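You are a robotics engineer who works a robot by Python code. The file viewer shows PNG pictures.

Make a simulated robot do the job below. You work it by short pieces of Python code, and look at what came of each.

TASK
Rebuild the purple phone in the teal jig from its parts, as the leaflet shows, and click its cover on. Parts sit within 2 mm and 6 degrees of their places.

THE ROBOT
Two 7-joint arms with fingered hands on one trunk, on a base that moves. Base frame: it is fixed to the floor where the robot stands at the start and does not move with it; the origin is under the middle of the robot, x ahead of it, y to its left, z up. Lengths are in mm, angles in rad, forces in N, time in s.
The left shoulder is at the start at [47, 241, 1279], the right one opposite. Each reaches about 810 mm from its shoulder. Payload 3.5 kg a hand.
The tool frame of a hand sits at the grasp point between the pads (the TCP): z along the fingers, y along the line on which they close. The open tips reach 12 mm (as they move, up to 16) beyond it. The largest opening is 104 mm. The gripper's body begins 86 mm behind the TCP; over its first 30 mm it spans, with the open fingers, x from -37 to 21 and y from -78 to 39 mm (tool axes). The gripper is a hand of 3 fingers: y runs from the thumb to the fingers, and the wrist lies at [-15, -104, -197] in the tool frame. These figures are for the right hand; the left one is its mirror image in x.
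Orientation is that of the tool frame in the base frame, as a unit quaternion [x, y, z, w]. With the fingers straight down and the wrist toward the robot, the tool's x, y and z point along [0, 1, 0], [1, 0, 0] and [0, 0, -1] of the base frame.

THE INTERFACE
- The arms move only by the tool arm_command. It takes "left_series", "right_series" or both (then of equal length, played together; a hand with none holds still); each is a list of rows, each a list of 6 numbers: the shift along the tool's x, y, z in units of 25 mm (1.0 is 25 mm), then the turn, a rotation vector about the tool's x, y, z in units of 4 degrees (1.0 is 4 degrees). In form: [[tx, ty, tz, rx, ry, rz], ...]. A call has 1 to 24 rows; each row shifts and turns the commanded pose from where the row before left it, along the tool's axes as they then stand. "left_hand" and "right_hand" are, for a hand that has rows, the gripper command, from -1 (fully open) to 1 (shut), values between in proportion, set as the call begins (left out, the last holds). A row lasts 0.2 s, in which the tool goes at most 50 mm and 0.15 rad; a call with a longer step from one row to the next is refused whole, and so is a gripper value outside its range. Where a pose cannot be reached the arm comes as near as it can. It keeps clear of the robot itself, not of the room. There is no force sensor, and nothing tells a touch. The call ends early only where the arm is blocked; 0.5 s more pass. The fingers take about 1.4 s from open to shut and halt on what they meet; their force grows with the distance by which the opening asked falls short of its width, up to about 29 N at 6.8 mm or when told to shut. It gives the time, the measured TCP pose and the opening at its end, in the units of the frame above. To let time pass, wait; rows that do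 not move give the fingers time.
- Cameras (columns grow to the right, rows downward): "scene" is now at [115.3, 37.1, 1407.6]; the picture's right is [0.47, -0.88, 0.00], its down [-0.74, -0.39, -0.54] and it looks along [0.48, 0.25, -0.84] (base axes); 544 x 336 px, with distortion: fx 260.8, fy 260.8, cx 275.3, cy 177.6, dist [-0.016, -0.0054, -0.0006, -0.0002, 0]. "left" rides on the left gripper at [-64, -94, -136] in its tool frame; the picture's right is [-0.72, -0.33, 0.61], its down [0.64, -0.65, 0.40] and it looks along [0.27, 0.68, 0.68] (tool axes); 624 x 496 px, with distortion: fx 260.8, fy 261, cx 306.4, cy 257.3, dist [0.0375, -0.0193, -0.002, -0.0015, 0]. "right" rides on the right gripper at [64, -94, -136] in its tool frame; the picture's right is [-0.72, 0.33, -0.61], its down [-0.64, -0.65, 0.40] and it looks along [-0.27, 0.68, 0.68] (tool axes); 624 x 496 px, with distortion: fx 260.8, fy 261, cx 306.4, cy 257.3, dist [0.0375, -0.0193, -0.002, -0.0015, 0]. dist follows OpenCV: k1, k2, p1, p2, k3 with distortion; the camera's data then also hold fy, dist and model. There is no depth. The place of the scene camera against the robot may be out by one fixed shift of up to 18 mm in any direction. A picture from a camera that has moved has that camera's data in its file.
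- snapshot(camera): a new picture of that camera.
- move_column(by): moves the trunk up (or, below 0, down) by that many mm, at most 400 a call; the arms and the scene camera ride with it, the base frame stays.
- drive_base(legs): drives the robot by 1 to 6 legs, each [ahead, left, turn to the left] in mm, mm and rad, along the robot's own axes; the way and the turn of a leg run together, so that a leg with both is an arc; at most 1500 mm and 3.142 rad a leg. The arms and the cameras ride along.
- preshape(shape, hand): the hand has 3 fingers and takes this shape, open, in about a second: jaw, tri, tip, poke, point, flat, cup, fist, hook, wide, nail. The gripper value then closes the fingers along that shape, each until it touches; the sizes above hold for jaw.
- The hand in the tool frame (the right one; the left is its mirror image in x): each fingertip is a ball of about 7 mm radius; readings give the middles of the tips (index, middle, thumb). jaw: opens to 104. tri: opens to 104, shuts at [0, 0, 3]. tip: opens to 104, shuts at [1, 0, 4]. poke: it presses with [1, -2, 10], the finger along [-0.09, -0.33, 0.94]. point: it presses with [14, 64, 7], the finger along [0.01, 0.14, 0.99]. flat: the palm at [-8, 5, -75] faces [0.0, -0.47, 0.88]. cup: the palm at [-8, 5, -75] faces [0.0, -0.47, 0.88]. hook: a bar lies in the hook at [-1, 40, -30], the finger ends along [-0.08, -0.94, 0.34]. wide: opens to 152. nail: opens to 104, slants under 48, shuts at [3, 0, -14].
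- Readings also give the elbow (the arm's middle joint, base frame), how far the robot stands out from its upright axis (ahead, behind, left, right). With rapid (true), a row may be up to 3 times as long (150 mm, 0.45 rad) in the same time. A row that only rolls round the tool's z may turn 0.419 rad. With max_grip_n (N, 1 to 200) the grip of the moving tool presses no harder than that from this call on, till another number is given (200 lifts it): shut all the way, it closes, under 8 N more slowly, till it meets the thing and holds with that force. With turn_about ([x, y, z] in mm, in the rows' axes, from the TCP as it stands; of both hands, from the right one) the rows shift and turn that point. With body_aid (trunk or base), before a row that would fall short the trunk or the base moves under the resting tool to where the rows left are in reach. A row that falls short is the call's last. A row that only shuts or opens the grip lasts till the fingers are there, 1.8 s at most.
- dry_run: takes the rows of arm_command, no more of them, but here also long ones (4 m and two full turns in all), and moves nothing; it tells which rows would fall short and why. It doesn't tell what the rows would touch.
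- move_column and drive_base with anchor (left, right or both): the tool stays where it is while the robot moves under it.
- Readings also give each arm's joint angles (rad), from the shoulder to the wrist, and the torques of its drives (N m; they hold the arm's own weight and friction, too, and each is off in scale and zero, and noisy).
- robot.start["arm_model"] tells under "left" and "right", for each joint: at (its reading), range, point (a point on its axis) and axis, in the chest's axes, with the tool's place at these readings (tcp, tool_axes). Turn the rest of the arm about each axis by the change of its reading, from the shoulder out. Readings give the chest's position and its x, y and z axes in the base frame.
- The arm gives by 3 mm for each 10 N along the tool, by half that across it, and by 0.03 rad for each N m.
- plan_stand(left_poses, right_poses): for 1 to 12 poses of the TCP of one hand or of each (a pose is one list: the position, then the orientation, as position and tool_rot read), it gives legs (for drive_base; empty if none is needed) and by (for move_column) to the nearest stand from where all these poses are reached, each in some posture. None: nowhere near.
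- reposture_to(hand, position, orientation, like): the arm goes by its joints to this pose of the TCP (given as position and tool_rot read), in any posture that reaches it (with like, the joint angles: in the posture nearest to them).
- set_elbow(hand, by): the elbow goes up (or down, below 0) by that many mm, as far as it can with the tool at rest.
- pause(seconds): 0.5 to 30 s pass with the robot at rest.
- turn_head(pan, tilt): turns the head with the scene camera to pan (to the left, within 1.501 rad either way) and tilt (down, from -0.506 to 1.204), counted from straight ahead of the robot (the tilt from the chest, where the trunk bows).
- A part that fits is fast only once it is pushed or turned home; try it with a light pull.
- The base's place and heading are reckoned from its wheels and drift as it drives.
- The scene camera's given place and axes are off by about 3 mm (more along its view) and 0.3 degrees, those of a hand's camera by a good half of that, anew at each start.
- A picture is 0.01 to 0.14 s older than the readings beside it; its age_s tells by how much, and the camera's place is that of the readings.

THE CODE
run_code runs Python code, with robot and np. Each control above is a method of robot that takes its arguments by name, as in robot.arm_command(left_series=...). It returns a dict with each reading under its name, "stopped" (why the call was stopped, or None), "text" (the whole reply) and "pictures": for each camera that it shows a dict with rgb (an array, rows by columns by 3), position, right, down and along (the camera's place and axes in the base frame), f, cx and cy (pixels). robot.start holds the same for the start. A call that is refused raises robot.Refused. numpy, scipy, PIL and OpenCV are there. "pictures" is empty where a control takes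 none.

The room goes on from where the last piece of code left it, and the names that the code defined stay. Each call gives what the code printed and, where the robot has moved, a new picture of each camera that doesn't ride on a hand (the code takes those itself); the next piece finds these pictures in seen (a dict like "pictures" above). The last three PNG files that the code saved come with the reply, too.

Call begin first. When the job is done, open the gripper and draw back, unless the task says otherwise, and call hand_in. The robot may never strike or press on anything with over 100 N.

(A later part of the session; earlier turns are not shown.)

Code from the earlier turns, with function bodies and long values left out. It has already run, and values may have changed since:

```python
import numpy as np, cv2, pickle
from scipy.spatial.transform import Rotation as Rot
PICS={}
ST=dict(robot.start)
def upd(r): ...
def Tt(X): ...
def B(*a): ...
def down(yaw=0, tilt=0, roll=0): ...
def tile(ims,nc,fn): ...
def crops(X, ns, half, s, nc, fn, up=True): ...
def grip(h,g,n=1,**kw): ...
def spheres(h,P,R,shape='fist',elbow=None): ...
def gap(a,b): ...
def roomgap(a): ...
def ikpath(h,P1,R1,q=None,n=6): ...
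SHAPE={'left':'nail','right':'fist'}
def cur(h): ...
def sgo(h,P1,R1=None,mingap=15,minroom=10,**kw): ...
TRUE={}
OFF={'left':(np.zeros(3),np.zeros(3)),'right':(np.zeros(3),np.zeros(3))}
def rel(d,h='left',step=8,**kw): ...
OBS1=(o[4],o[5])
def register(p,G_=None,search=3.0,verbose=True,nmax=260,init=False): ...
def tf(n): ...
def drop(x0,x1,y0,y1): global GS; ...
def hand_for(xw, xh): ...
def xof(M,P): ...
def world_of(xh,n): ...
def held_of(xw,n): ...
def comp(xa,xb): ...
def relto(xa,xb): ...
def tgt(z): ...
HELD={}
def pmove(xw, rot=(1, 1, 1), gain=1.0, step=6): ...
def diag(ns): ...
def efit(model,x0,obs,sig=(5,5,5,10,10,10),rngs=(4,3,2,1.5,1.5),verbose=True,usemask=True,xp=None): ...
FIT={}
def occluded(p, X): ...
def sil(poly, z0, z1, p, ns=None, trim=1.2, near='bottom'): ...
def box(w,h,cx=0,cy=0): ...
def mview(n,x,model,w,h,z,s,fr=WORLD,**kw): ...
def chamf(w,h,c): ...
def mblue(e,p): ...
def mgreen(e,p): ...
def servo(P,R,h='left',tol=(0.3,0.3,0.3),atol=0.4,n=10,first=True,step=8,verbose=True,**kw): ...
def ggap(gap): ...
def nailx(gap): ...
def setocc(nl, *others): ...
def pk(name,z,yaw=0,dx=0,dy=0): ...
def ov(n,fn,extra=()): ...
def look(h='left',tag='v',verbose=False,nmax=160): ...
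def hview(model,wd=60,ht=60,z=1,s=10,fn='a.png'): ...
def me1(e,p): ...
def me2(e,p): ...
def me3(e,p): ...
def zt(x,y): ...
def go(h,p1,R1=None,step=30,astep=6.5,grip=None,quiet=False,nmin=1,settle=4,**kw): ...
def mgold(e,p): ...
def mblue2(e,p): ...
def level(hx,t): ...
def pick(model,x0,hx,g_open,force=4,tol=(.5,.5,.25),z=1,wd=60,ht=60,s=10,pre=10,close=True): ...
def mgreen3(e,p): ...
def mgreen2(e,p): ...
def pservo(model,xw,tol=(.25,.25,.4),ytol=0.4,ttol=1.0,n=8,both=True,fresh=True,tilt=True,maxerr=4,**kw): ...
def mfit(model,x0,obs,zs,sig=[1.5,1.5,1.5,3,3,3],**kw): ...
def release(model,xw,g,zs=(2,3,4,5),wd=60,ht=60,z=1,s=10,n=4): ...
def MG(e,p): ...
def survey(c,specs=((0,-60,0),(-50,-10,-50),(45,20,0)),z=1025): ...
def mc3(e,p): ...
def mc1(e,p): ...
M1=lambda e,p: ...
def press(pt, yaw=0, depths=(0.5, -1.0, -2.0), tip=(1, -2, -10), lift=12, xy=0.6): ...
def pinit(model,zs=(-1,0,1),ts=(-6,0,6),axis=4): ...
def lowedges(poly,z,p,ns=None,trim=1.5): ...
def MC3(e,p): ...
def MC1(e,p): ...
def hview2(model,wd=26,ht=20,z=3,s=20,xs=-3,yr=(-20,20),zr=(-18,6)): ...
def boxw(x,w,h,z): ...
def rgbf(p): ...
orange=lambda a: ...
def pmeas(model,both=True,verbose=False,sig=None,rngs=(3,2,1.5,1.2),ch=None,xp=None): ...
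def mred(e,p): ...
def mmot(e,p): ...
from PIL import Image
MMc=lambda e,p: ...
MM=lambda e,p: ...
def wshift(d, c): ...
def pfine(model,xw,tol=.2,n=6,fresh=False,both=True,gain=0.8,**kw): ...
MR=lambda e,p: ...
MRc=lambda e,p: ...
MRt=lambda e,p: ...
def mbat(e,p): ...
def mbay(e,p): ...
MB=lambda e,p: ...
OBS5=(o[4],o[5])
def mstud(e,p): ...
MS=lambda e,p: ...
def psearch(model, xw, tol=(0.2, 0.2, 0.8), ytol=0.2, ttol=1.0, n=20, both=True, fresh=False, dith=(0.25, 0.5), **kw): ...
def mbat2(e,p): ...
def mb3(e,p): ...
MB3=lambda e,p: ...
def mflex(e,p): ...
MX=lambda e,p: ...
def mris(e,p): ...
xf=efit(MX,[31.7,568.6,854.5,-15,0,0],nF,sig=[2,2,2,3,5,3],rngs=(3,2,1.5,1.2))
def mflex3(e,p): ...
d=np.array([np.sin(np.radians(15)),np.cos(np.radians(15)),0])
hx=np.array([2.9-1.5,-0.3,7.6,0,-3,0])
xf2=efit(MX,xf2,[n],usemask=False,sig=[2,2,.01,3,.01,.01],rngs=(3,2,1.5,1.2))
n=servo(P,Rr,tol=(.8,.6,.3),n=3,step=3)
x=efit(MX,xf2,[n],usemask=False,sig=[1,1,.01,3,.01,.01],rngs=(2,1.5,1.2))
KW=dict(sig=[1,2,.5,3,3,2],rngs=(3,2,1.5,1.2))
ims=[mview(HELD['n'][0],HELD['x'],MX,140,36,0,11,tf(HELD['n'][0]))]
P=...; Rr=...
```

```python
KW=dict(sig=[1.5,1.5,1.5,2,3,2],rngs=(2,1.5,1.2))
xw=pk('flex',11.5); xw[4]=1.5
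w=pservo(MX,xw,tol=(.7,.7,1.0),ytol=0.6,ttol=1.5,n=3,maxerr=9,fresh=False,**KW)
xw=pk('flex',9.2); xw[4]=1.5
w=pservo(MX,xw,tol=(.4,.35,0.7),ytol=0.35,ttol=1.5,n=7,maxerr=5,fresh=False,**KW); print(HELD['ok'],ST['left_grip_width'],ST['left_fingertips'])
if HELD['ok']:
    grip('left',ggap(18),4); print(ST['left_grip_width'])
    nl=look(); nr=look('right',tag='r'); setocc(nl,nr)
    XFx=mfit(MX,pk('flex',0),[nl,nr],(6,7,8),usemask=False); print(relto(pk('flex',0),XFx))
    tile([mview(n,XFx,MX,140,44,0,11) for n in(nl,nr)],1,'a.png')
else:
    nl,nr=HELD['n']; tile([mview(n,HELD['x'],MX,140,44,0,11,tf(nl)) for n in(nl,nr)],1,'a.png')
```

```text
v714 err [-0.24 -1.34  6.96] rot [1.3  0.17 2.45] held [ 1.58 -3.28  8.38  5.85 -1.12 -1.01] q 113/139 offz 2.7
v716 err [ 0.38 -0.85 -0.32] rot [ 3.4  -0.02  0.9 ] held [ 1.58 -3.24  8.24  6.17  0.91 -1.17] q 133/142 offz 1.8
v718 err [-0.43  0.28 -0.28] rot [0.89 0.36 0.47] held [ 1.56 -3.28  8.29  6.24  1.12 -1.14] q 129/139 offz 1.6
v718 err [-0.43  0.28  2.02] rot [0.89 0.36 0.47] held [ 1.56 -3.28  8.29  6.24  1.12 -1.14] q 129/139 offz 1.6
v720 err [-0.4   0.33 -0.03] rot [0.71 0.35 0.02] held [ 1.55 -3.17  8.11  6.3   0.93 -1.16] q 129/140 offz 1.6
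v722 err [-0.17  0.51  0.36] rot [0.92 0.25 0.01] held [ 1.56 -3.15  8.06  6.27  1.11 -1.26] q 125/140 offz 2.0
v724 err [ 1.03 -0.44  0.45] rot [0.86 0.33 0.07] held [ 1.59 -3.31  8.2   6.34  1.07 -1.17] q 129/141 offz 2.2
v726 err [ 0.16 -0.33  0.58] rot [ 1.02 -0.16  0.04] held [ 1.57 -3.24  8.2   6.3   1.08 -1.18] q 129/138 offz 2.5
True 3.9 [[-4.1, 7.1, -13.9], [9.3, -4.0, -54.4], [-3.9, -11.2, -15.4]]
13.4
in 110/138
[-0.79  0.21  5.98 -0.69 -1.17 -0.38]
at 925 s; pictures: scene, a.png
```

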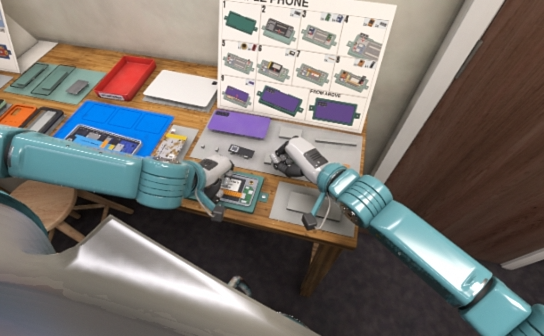

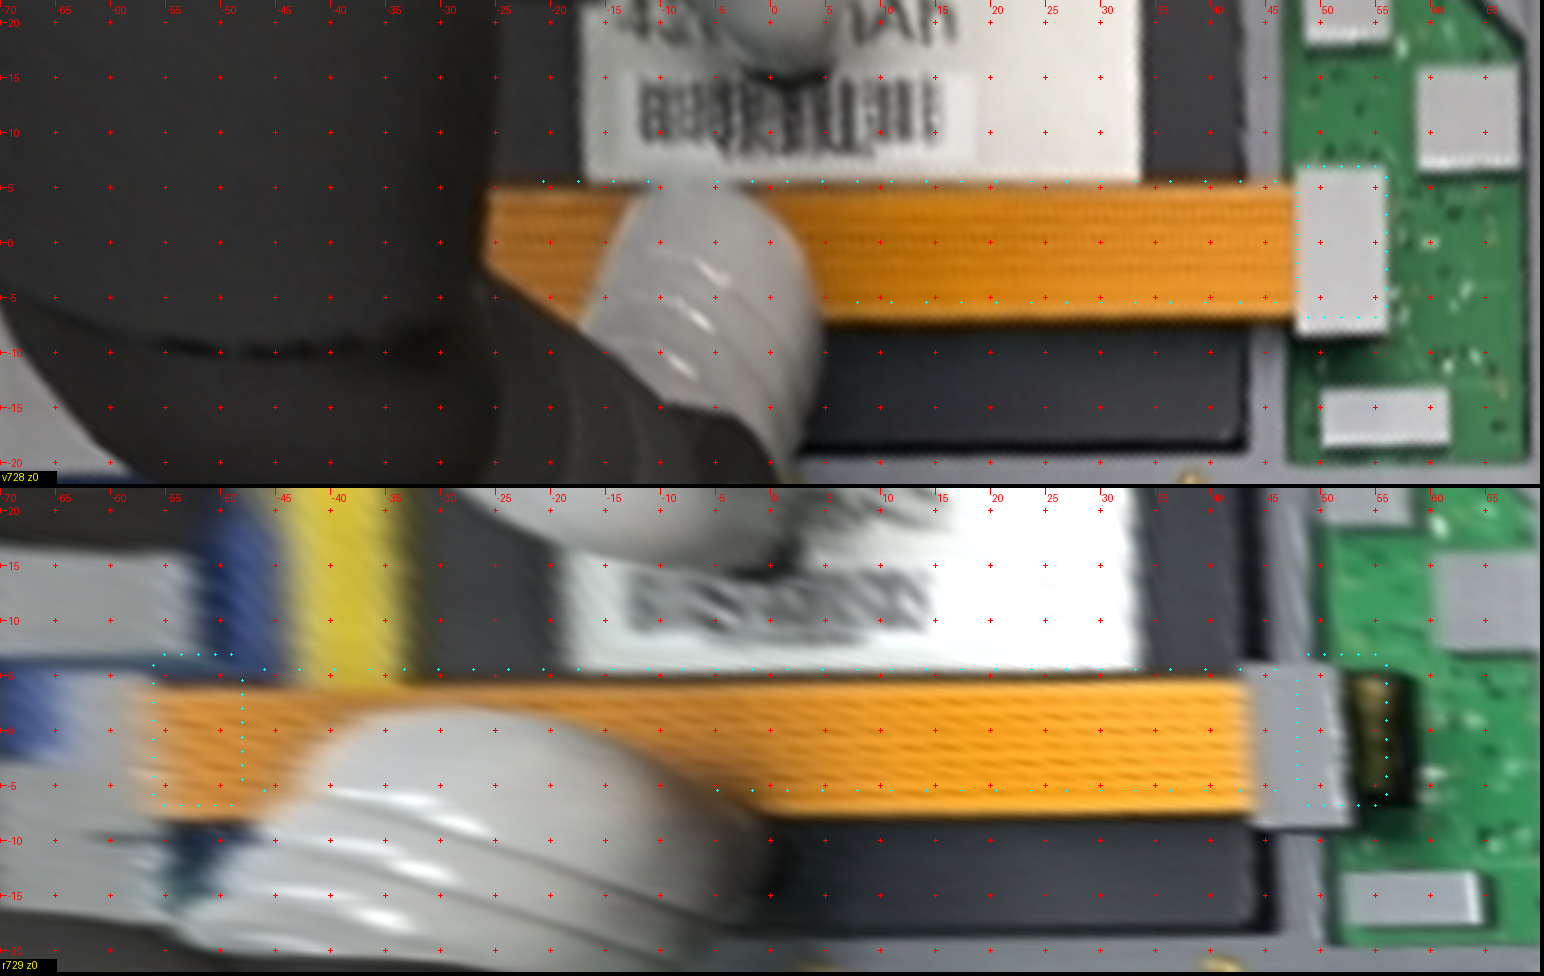

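```python
res=[]
for z in (8,9,10):
    for dy in(-2,-3.5):
        x=efit(MX,pk('flex',z,dy=dy),[nl,nr],usemask=False,sig=[2,2,2,3,8,3],rngs=(3,2,1.5,1.2),verbose=False); res.append((FIT['q'][0],x)); print(relto(pk('flex',0),x),FIT['q'])
x=max(res,key=lambda r:r[0])[1]; HELD['x']=held_of(x,nl); HELD['n']=(nl,nr); print(HELD['x'],ST['left_fingertips'])
tile([mview(n,x,MX,140,44,0,11) for n in(nl,nr)],1,'a.png')
crops(x[:3],[nr],(30,16),25,1,'b.png')
```

```text
[-0.76 -3.36  9.15 -0.22  3.24 -0.31] (np.int64(136), 153)
[-0.75 -3.37  9.17 -0.21  3.2  -0.29] (np.int64(135), 153)
[-0.73 -2.7   9.2  -1.    4.13 -0.25] (np.int64(112), 150)
[-0.75 -3.38  9.19 -0.22  3.19 -0.3 ] (np.int64(135), 153)
[-0.74 -2.09  9.21 -0.48  0.35 -0.17] (np.int64(106), 144)
[-0.74 -3.39  9.21 -0.21  3.14 -0.28] (np.int64(135), 153)
[ 1.05 -6.19  7.71  6.05  1.83 -1.33] [[-3.3, 14.1, -12.4], [9.3, -4.1, -46.7], [-2.4, -15.7, -15.1]]
at 925 s; pictures: a.png, b.png
```

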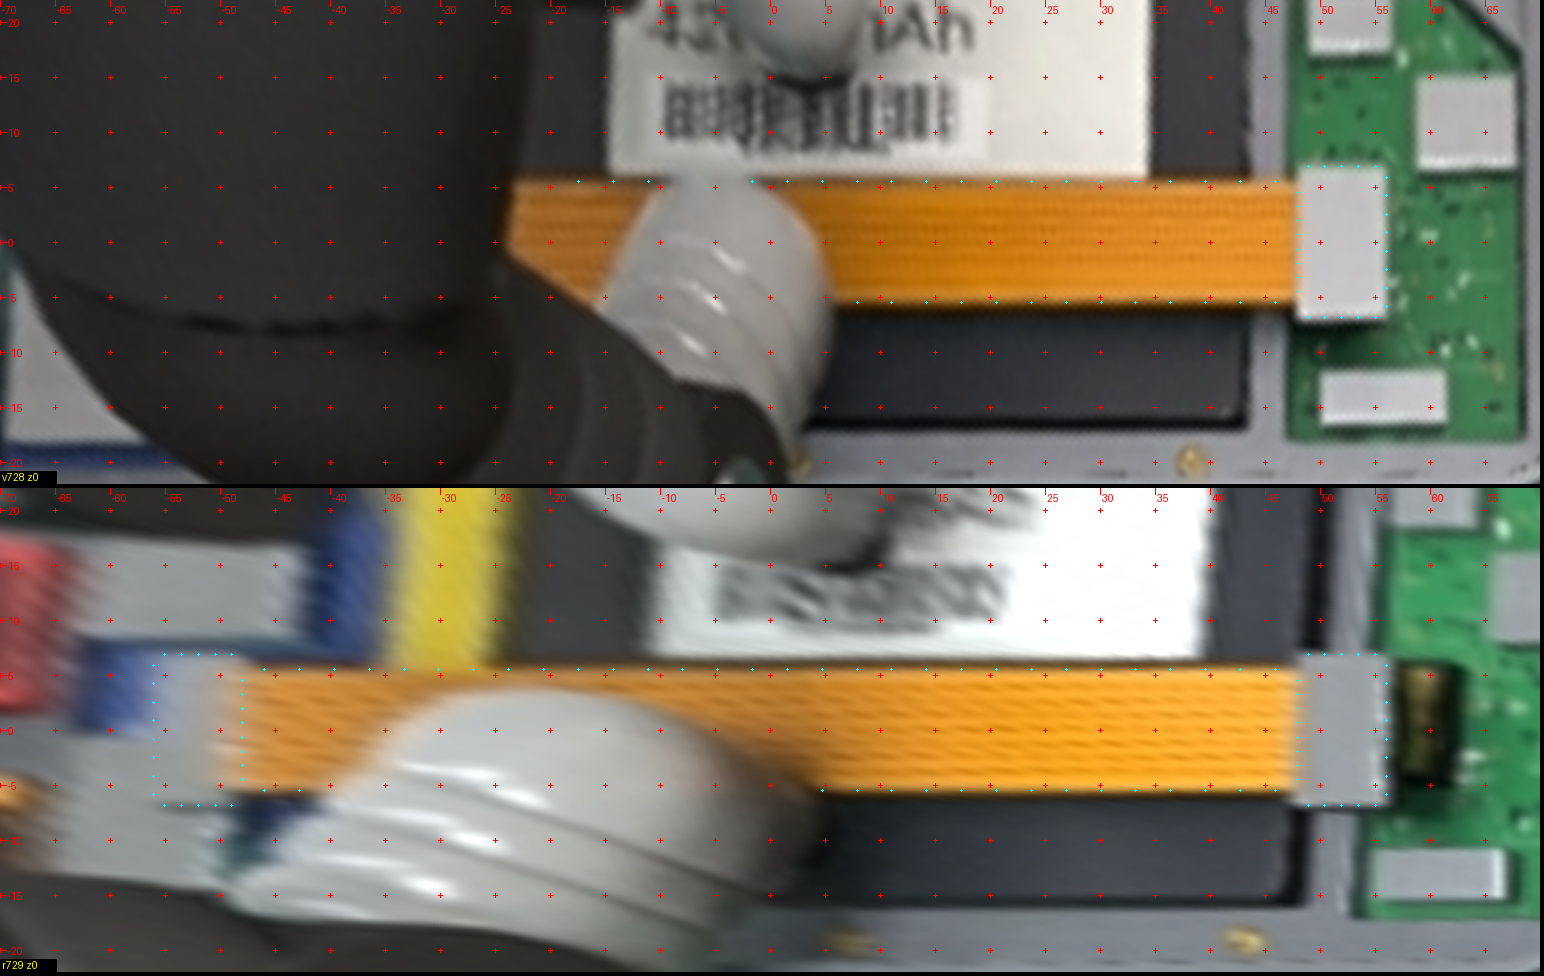

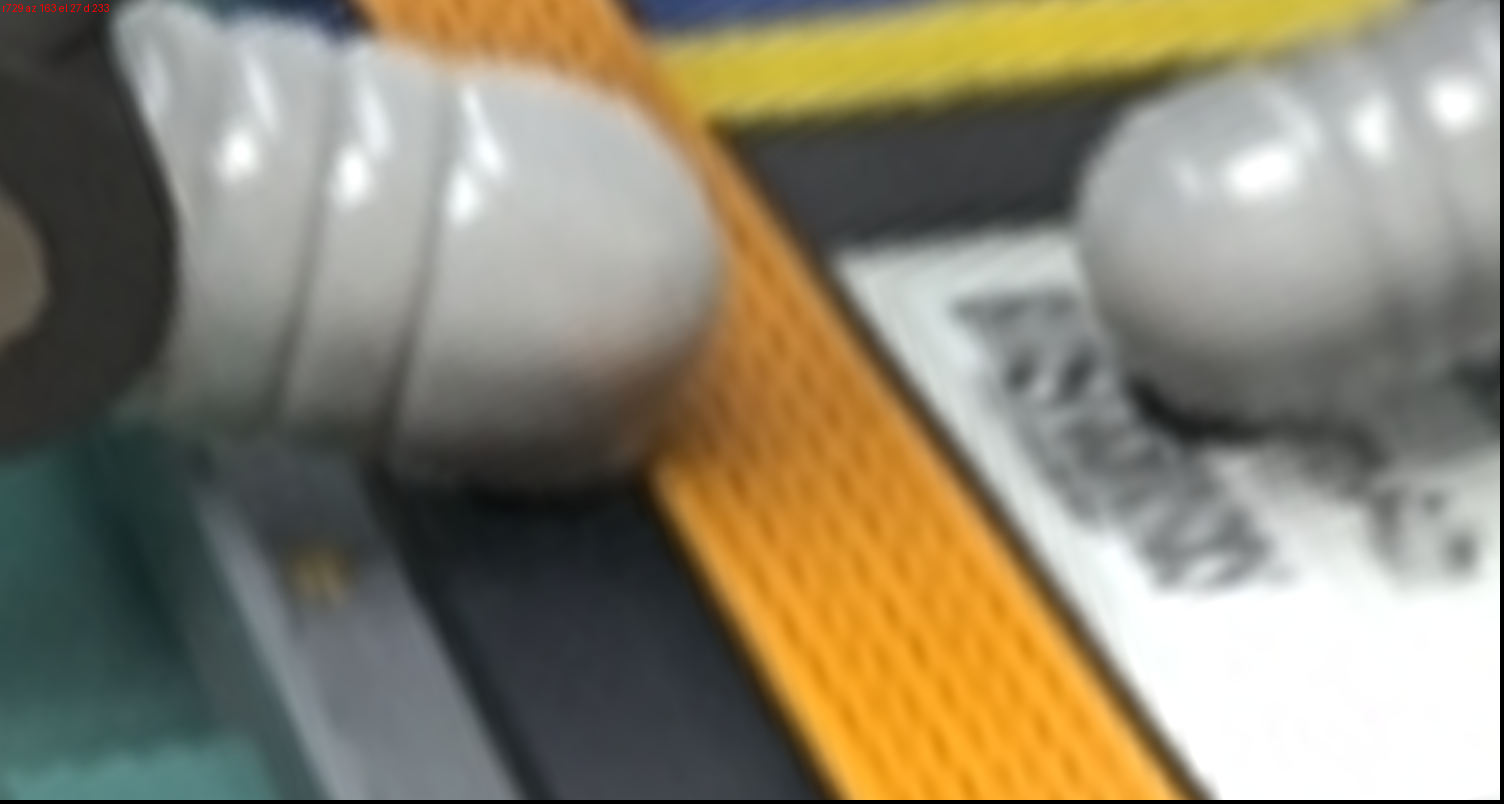

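```python
KW=dict(sig=[1.5,1.5,1.5,2,3,2],rngs=(2.5,2,1.5,1.2))
HELD['w']=x; xw=pk('flex',9.0); xw[4]=3
w=pservo(MX,xw,tol=(.5,.45,0.8),ytol=0.5,tilt=False,n=5,maxerr=5,fresh=True,**KW); print(HELD['ok'],ST['left_fingertips'])
for i in range(3):
    upd(robot.pause(seconds=8)); w=pmeas(MX,True,**KW); print(ST['clock'],HELD['x'],relto(pk('flex',0),w),FIT['q'])
nl,nr=HELD['n']; tile([mview(n,HELD['x'],MX,140,44,0,11,tf(nl)) for n in(nl,nr)],1,'a.png')
```

```text
v730 err [-0.74 -3.42  0.18] rot [ 0.25 -0.33 -0.22] held [ 1.07 -6.24  7.74  6.06  1.84 -1.34] q 136/152 offz 2.4
v732 err [-0.09  0.51 -0.87] rot [ 0.15 -0.34 -0.37] held [ 1.19 -5.44  7.64  5.9   1.74 -1.35] q 138/155 offz 1.6
v734 err [-0.2   0.7  -0.66] rot [0.16 0.02 0.28] held [ 1.2  -5.54  7.8   6.03  1.23 -1.13] q 135/146 offz 1.2
v736 err [-0.14  1.05  1.26] rot [ 1.9  -0.58  0.13] held [ 1.12 -5.08  8.74  5.94  3.01 -1.72] q 133/144 offz 1.8
v738 err [-0.15 -0.05 -1.12] rot [0.27 0.11 0.11] held [ 1.13 -5.5   7.71  5.88  1.36 -1.04] q 145/154 offz 1.6
v740 err [ 1.16  0.06 -0.23] rot [-0.19 -0.46  0.55] held [ 1.93 -5.62  7.56  6.28  1.34 -1.8 ] q 140/154 offz 2.0
False [[-3.3, 14.1, -12.4], [9.3, -4.1, -46.7], [-2.5, -15.8, -15.5]]
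936.6 [ 1.3  -5.76  7.21  6.24  1.38 -2.55] [ 0.38 -0.16  8.41  0.5   2.85 -1.2 ] (np.int64(70), 110)
944.6 [ 1.25 -5.11  6.92  6.17  0.01 -2.51] [ 0.37  0.5   8.12  0.44  1.48 -1.16] (np.int64(66), 136)
952.6 [ 1.89 -4.4   6.88  6.41  0.65 -3.35] [ 1.08  1.13  8.1   0.66  2.12 -2.  ] (np.int64(70), 139)
at 953 s; pictures: scene, a.png
```

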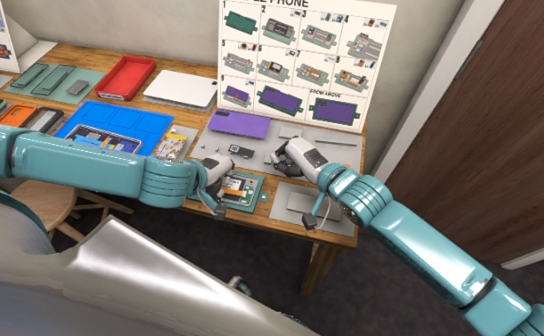

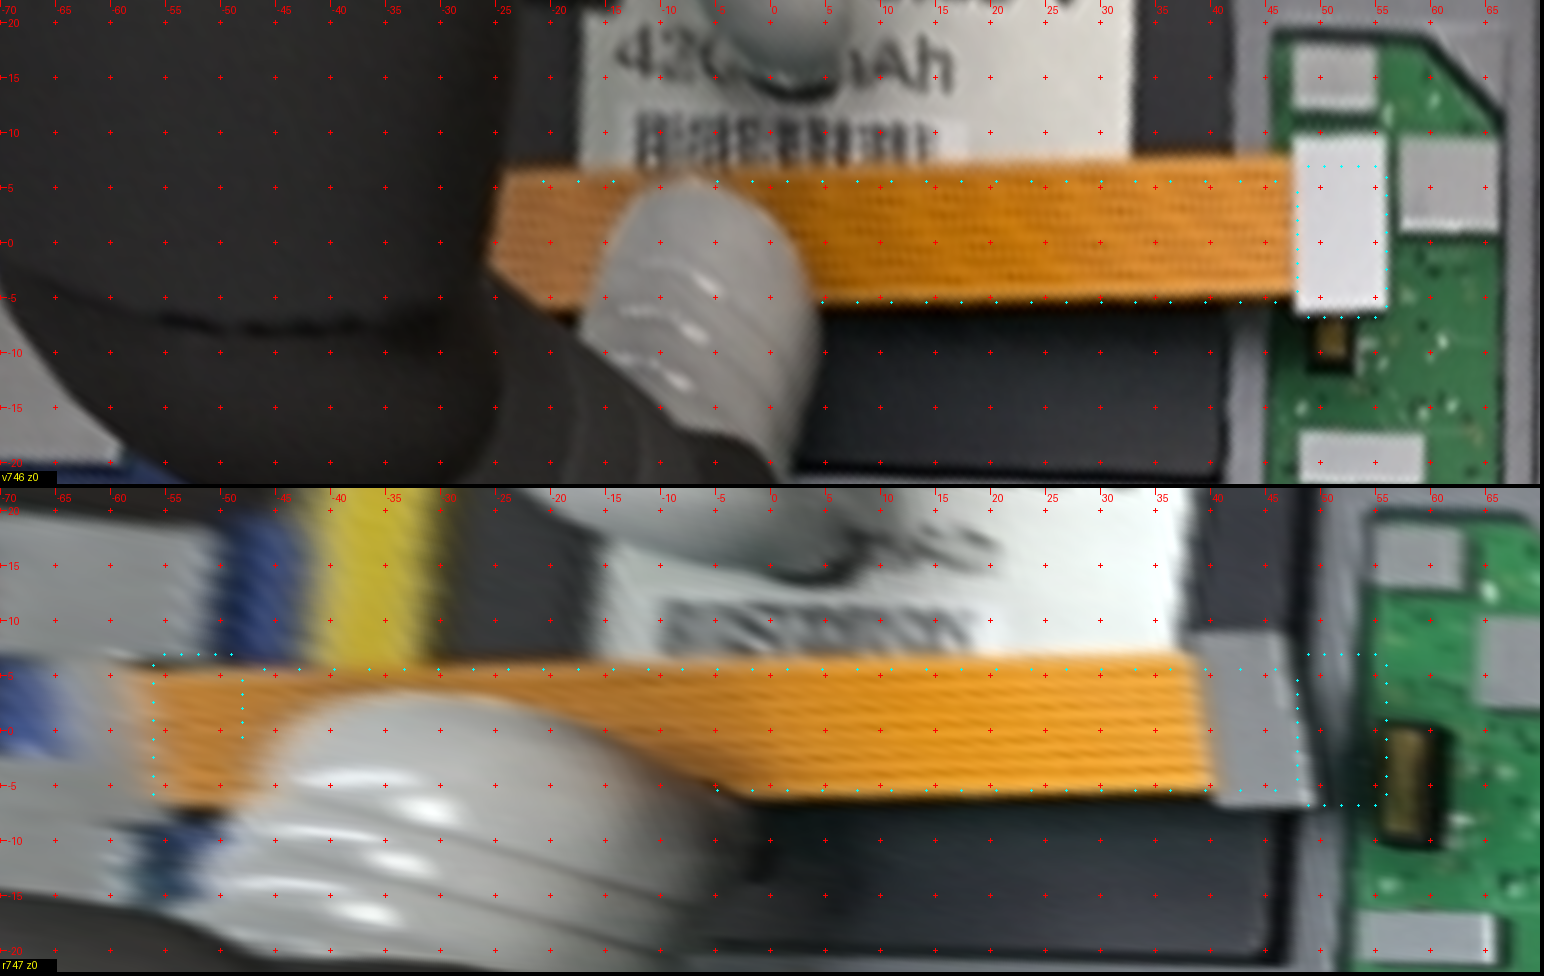

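```python
res=[]
for z in (9,10.5):
    for rx in(8,18):
        x0=pk('flex',z,dy=0); x0[4]=rx; x0[5]=-2
        x=efit(MX,x0,[nl,nr],usemask=False,sig=[2,2,2,3,8,3],rngs=(3,2,1.5,1.2),verbose=False); res.append((FIT['q'][0],x)); print(relto(pk('flex',0),x),FIT['q'])
x=max(res,key=lambda r:r[0])[1]; HELD['x']=held_of(x,nl); HELD['w']=x
def leftfine():
    c,r=cur('left'); k=[0,1,2,3,4,5,6]+list(range(len(r)-5,len(r))); oc,orr=PICS[nl]['occ']
    P,M=TRUE['left']; ex_=P+np.array([[-3,48,-38],[-3,40,-60],[9,30,-32],[9,3,-32],[0,-35,-65]])@M.T
    return np.r_[c[k],oc,ex_],np.r_[r[k],orr,[10,14,9,9,20]]
def rpoke(P,R,el=None):
    c,r=spheres('right',P,R,'fist',el); dr=np.array([-0.09,-0.33,0.94]); b=np.array([2.3,0.8,2.8])
    f=np.array([b-dr*t for t in (0,8,16,24,32,42,52)]); return np.r_[c,P+R.apply(f)],np.r_[r,[7,7.5,8,8.5,9,9.5,10]]
LF=leftfine(); out=[]
for u in (17,22,28):
    tgt=pk('flex',6.7+7.3,dx=u)[:3]
    for yaw in range(-30,131,20):
        for lean in (0,15,30,45):
            R=Rot.from_rotvec(B(0,np.radians(lean),0))*down(yaw); P=B(tgt)-R.apply([2.3,0.8,2.8])
            g=gap(rpoke(P,R),LF)
            if g<3: continue
            r=ikpath('right',P,R)
            if r is None: continue
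            s=rpoke(P,R,r[1]); body=(s[0][:-7],s[1][:-7])
            out.append((u,yaw,lean,round(g,1),round(gap(body,LF)),round(roomgap(body)),r[0].round(1).tolist()))
for o in out: print(o)
```

```text
[ 1.07 -0.79 10.94  1.57  7.26 -1.64] (np.int64(86), 139)
[ 1.1   0.63  8.92  1.45 17.44 -3.07] (np.int64(94), 143)
[ 1.21 -1.73 12.28  1.09 10.94 -3.3 ] (np.int64(129), 150)
[ 1.21 -1.72 12.27  1.1  11.28 -3.31] (np.int64(129), 151)
(17, 30, 45, np.float64(3.3), 3, 0, [0.5, -0.1, -1.2, 1.3, -2.6, 0.3, -2.6])
(17, 50, 45, np.float64(3.1), 3, -3, [0.9, -0.1, -1.7, 1.1, -2.4, -0.1, -2.6])
(22, 30, 45, np.float64(5.6), 6, 0, [0.5, -0.1, -1.2, 1.3, -2.6, 0.3, -2.6])
(22, 50, 45, np.float64(5.8), 6, -3, [0.9, -0.1, -1.7, 1.1, -2.4, -0.1, -2.6])
(22, 90, 45, np.float64(3.6), 4, -11, [1.1, -0.3, -2.2, 0.6, -2.6, -0.8, -2.4])
(28, 30, 45, np.float64(8.8), 9, 0, [0.5, -0.1, -1.2, 1.3, -2.6, 0.3, -2.6])
(28, 50, 45, np.float64(9.5), 10, -3, [0.9, -0.0, -1.7, 1.2, -2.4, -0.1, -2.6])
(28, 70, 45, np.float64(6.3), 6, -8, [1.1, -0.2, -2.0, 1.0, -2.5, -0.5, -2.4])
(28, 90, 45, np.float64(8.5), 8, -11, [1.1, -0.3, -2.2, 0.6, -2.6, -0.8, -2.4])
at 953 s; pictures: none, as the robot has not moved
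```

```python
out=[]; tgt=pk('flex',6.7+7.3,dx=52)[:3]; print(ST['right_joint angles'],robot.start['arm_model']['right']['range'])
for yaw in range(-60,131,20):
    for lean in (0,10,20,30,40):
        R=Rot.from_rotvec(B(0,np.radians(lean),0))*down(yaw); P=B(tgt)-R.apply([2.3,0.8,2.8])
        g=gap(rpoke(P,R),LF)
        if g<8: continue
        r=ikpath('right',P,R)
        if r is None: print(yaw,lean,round(g),'no ik'); continue
        s=rpoke(P,R,r[1]); body=(s[0][:-7],s[1][:-7])
        print(yaw,lean,round(g,1),round(gap(body,LF)),round(roomgap(body)),r[0].round(1).tolist())
```

```text
[0.754, 0.12, -1.306, 1.398, -2.684, 0.23, -2.738] [[-1.15192, 2.96706], [-0.40143, 2.56563], [-2.56563, 2.56563], [0.03491, 2.51327], [-2.86234, 2.86234], [-2.00713, 2.00713], [-3.00197, 3.00197]]
20 40 11 no ik
40 30 19.9 20 8 [0.7, -0.0, -1.3, 1.4, -2.6, 0.5, -2.6]
40 40 23.5 24 3 [0.7, 0.0, -1.4, 1.4, -2.5, 0.3, -2.6]
60 20 8.5 9 10 [1.1, -0.1, -1.7, 1.3, -2.2, 0.4, -2.8]
60 30 19.0 19 5 [1.1, -0.0, -1.9, 1.3, -2.2, 0.1, -2.7]
60 40 24.3 24 -2 [1.1, -0.0, -1.9, 1.2, -2.3, -0.2, -2.5]
80 30 16.5 16 1 [1.4, -0.2, -2.3, 1.1, -2.3, -0.4, -2.4]
80 40 25.1 25 -6 [1.2, -0.1, -2.2, 1.0, -2.5, -0.5, -2.4]
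100 30 17.4 17 0 [1.4, -0.3, -2.4, 0.8, -2.6, -0.7, -2.3]
100 40 28.1 28 -8 [1.2, -0.3, -2.3, 0.7, -2.6, -0.9, -2.4]
120 20 9 no ik
120 30 19 no ik
120 40 30 no ik
at 953 s; pictures: none, as the robot has not moved
```

```python
RP=Rot.from_rotvec(B(0,np.radians(30),0))*down(40)
sgo('right',OBS5[0]+[0,0,25],OBS5[1])
upd(robot.preshape(shape='poke',hand='right')); print(ST['right_fingertips'])
bt=np.array(ST['right_fingertips'][0]); offR=Tt(RP.apply(bt))
PRt=pk('flex',6.7+7.0,dx=52)[:3]-offR
sgo('right',PRt+[35,15,45],RP,minroom=5)
sgo('right',PRt+[6,0,24],RP,minroom=5,mingap=10,step=10)
KW=dict(sig=[1.5,1.5,1.5,2,4,2],rngs=(3,2,1.5,1.2))
w=pmeas(MX,True,**KW); print(relto(pk('flex',0),w),FIT['q'],[PICS[k]['nreg'] for k in HELD['n']],Tt(TRUE['right'][0])-PRt,ST['right_fingertips'],ST['right_joint angles'])
nl,nr=HELD['n']; tile([mview(n,HELD['x'],MX,140,44,0,11,tf(nl)) for n in(nl,nr)],1,'a.png')
tile([Image.fromarray(PICS[n]['rgb']) for n in(nl,nr)],2,'b.png')
```

```text
right at [-83.9 466.3 935.3] err [-0.1  1.4  2.3] rot err [-0.09 -0.17  0.01] w 0.0
[[2.0, 6.1, 4.0], [-9.1, -2.9, -44.3], [10.9, 1.0, -37.9]]
right at [-107.3  399.6  917.6] err [-1.5  1.4  0.2] rot err [ 0.04 -0.2  -0.24] w 0.0
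right at [-137.   385.8  895. ] err [-2.2  2.7 -1.4] rot err [ 0.04 -0.2  -0.24] w 0.0
[ 0.3  -2.2  11.23  1.31  9.71 -3.12] (np.int64(72), 113) [79, 75] [ 4.1   2.06 22.75] [[2.1, 1.3, 1.9], [-7.9, -4.2, -47.2], [5.6, -3.8, -40.2]] [0.693, 0.026, -1.323, 1.52, -2.663, 0.609, -2.546]
at 959 s; pictures: scene, a.png, b.png
```

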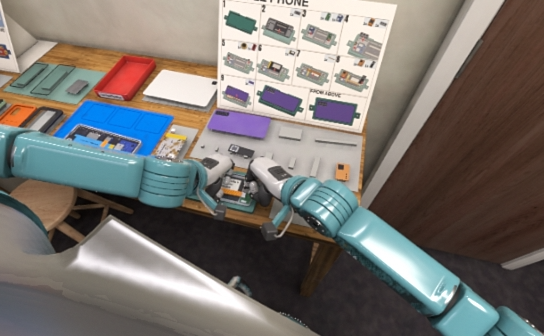

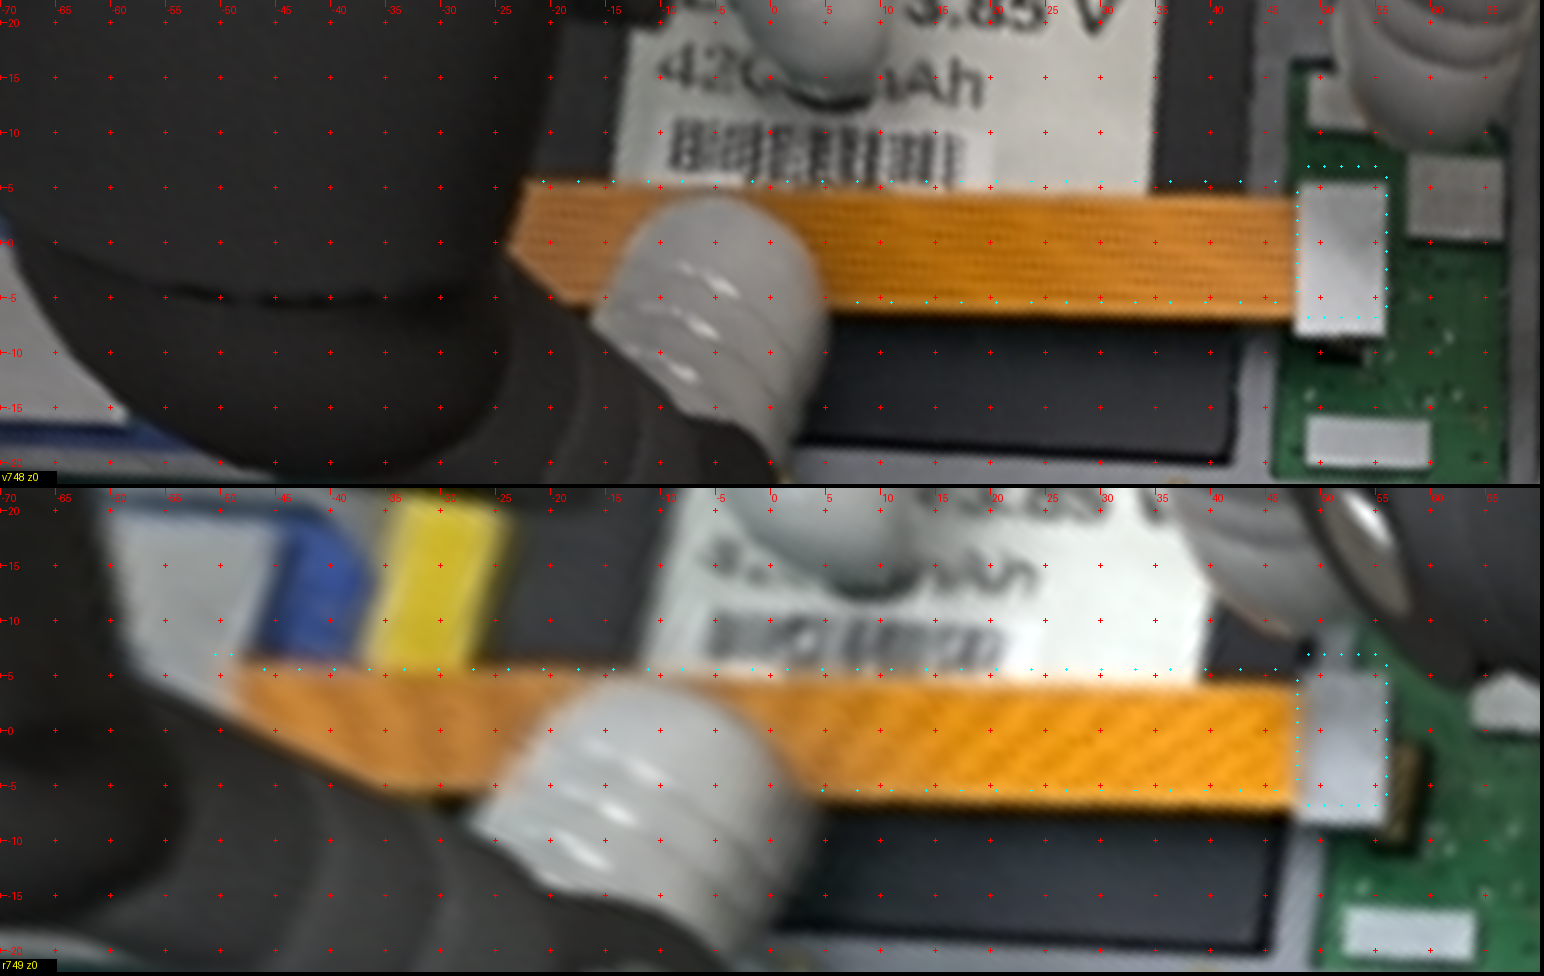

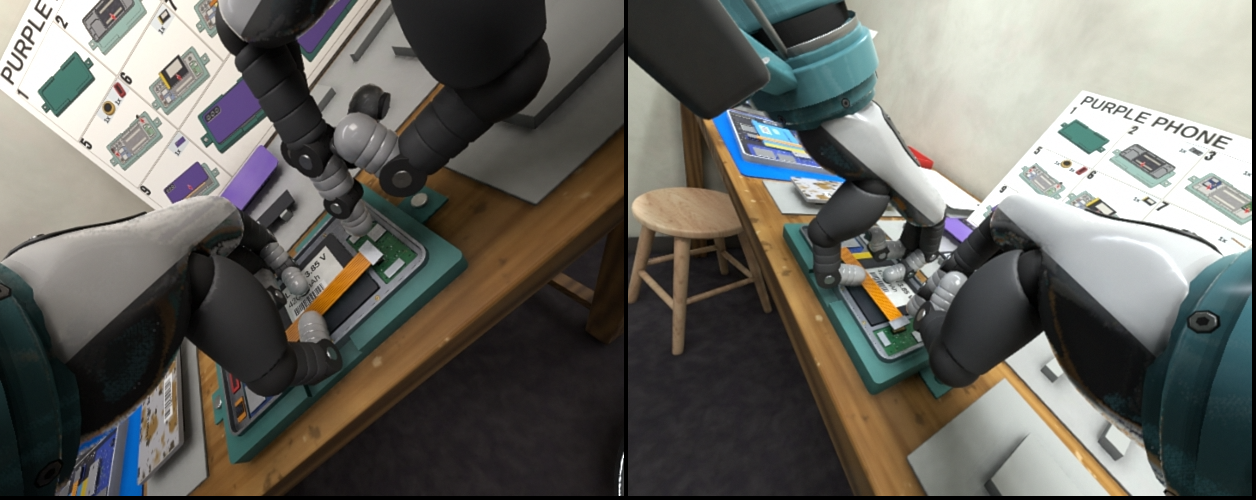

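```python
def fmeas(starts=((0,0,0),)):
    nl=look(nmax=100); nr=look('right',tag='r',nmax=100); setocc(nl,nr); HELD['n']=(nl,nr); b=None
    for dy,dz,rx in starts:
        x0=HELD['w'].copy(); x0[1]+=dy; x0[2]+=dz; x0[4]+=rx
        x=efit(MX,x0,[nl,nr],usemask=False,sig=[2,2,2,3,8,4],rngs=(3,2,1.5,1.2),verbose=False)
        if b is None or FIT['q'][0]>b[0][0]: b=(FIT['q'],x)
    HELD['w']=b[1]; HELD['x']=held_of(b[1],nl); FIT['q']=b[0]
    tip=Tt(TRUE['right'][0]+TRUE['right'][1]@np.array(ST['right_fingertips'][0]))-pk('flex',0,dx=52)[:3]
    print('flex',relto(pk('flex',0),b[1]),'q %d/%d'%b[0],'held',HELD['x'],'tip',tip); return b[1]
def fview(): nl,nr=HELD['n']; tile([mview(n,HELD['w'],MX,140,44,0,11) for n in(nl,nr)],1,'a.png')
ST5=((0,0,0),(-1.2,0,0),(1.2,0,0),(0,-1.5,-5),(0,1.5,5))
w=fmeas(ST5); e=relto(pk('flex',0),w)
rel((-e[0],-e[1],0),step=2); HELD['w'][:2]-=e[:2]
w=fmeas(ST5)
bt=np.array(ST['right_fingertips'][0]); offR=Tt(RP.apply(bt)); PRt=pk('flex',6.7+7.0,dx=52)[:3]-offR
servo(PRt+[0,0,11],RP,h='right',tol=(.6,.6,.8),n=3,step=4)
w=fmeas(ST5); fview()
```

```text
flex [ 0.3  -2.95 11.36  0.37  9.28 -2.68] q 124/130 held [ 1.42 -8.52 10.24  6.2   7.81 -4.04] tip [ 7.76 -1.66 36.74]
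flex [ 0.46 -0.3  10.69  0.56  9.17 -3.75] q 122/132 held [ 2.27 -8.15  9.63  6.41  7.68 -5.09] tip [ 7.88 -1.62 36.76]
v756 it 2 err [-0.58  0.29  0.01] [-0.04 -0.31 -0.32] n 116
flex [-0.36 -1.23 10.55 -0.12  9.59 -3.86] q 109/128 held [ 1.44 -9.13  9.53  5.73  8.13 -5.24] tip [-0.63  0.29 24.66]
at 967 s; pictures: scene, a.png
```

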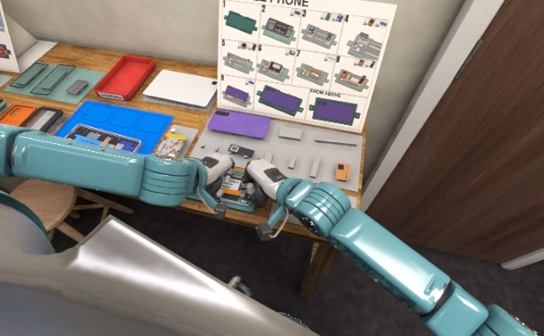

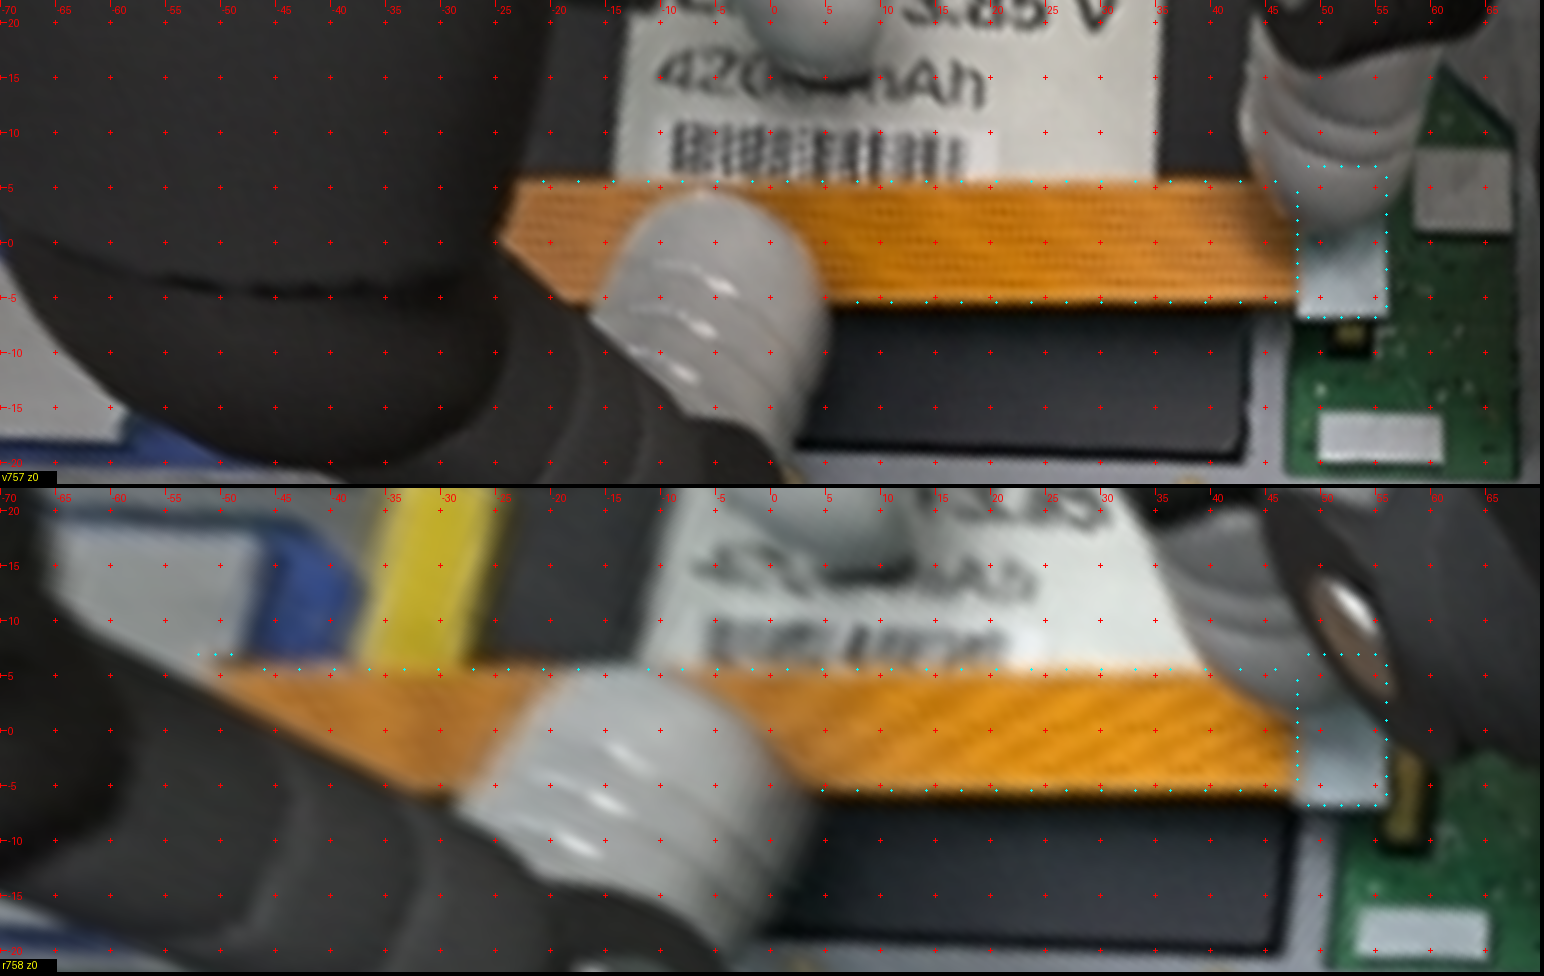

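```python
rel((0,1.2,0),step=2); HELD['w'][1]+=1.2
for dz in (-5,-3,-3):
    rel((0.2,-0.1,dz),h='right',step=1.5)
    HELD['w'][5]+=(2 if dz<-4 else 3.3)
    w=fmeas(ST5); print(ST['right_fingertips'][0])
fview()
```

```text
flex [ 0.21  0.66 12.47 -1.27 13.3  -0.5 ] q 50/101 held [ 1.75 -8.66 11.47  4.59 11.87 -1.91] tip [-0.45  0.43 19.45]
[2.1, 1.3, 1.9]
flex [ 0.18  1.98 11.35 -1.94 -6.66  4.2 ] q 86/119 held [ 1.62 -7.37 10.33  3.61 -8.08  2.77] tip [-0.21  0.63 15.97]
[2.1, 1.3, 1.9]
flex [ 0.39  2.26 13.44 -3.37 -0.73  6.78] q 72/100 held [ 1.64 -6.94 12.53  2.23 -2.11  5.32] tip [-1.14  0.7  14.04]
[3.1, 0.7, 3.2]
at 980 s; pictures: scene, a.png
```

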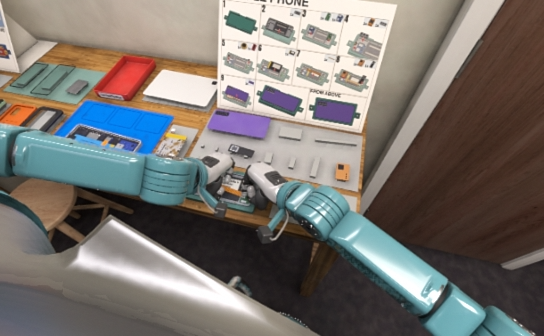

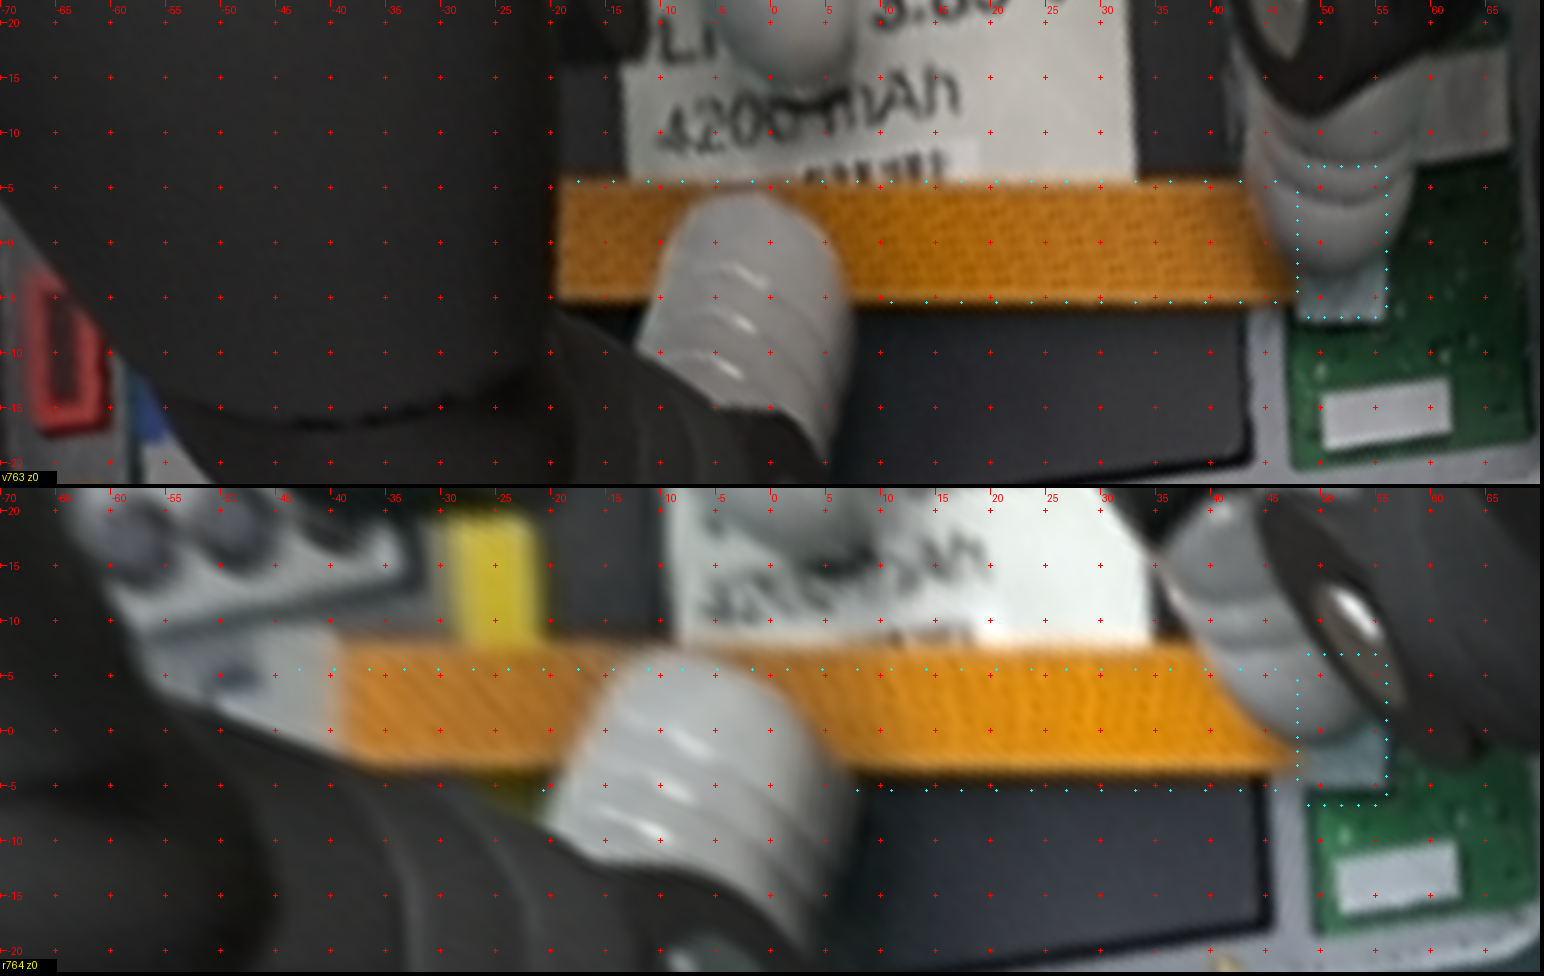

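```python
def fmeas2(yaws=(-4,-2,0,2),pitches=(0,2.5,5),new=True):
    if new: nl=look(nmax=100); nr=look('right',tag='r',nmax=100); setocc(nl,nr); HELD['n']=(nl,nr)
    nl,nr=HELD['n']; b=None
    for yw in yaws:
        for pt in pitches:
            x0=pk('flex',6.8,dx=52); x0[3]+=yw; x0[5]=pt; x0=comp(x0,[-52,0,0,0,0,0])
            x=efit(MX,x0,[nl,nr],usemask=False,sig=[2,2,2,3,8,3],rngs=(2.5,1.5,1.2),verbose=False)
            if b is None or FIT['q'][0]>b[0][0]: b=(FIT['q'],x)
    HELD['w']=b[1]; HELD['x']=held_of(b[1],nl); FIT['q']=b[0]
    tip=Tt(TRUE['right'][0]+TRUE['right'][1]@np.array(ST['right_fingertips'][0]))-pk('flex',0,dx=52)[:3]
    print('flex',relto(pk('flex',0),b[1]),'q %d/%d'%b[0],'held',HELD['x'],'tip',tip,'thumb',ST['left_fingertips'][2]); return b[1]
rel((0.5,-0.3,-1.5),h='right',step=1); w=fmeas2()
rel((-6,-2,0),step=1.5); w=fmeas2(); fview()
```

```text
flex [-0.42  5.35  9.66 -4.4  -0.47  3.15] q 86/124 held [ 0.66 -3.97  8.44  1.24 -1.83  1.66] tip [ 0.01 -0.08 13.12] thumb [-2.5, -13.9, -14.9]
flex [ 0.33 -2.05  9.01  1.34 -1.76  3.09] q 59/101 held [ 8.09 -8.77  7.91  6.97 -3.26  1.75] tip [ 6.19 -8.37 12.99] thumb [-2.5, -13.9, -14.9]
at 983 s; pictures: scene, a.png
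```

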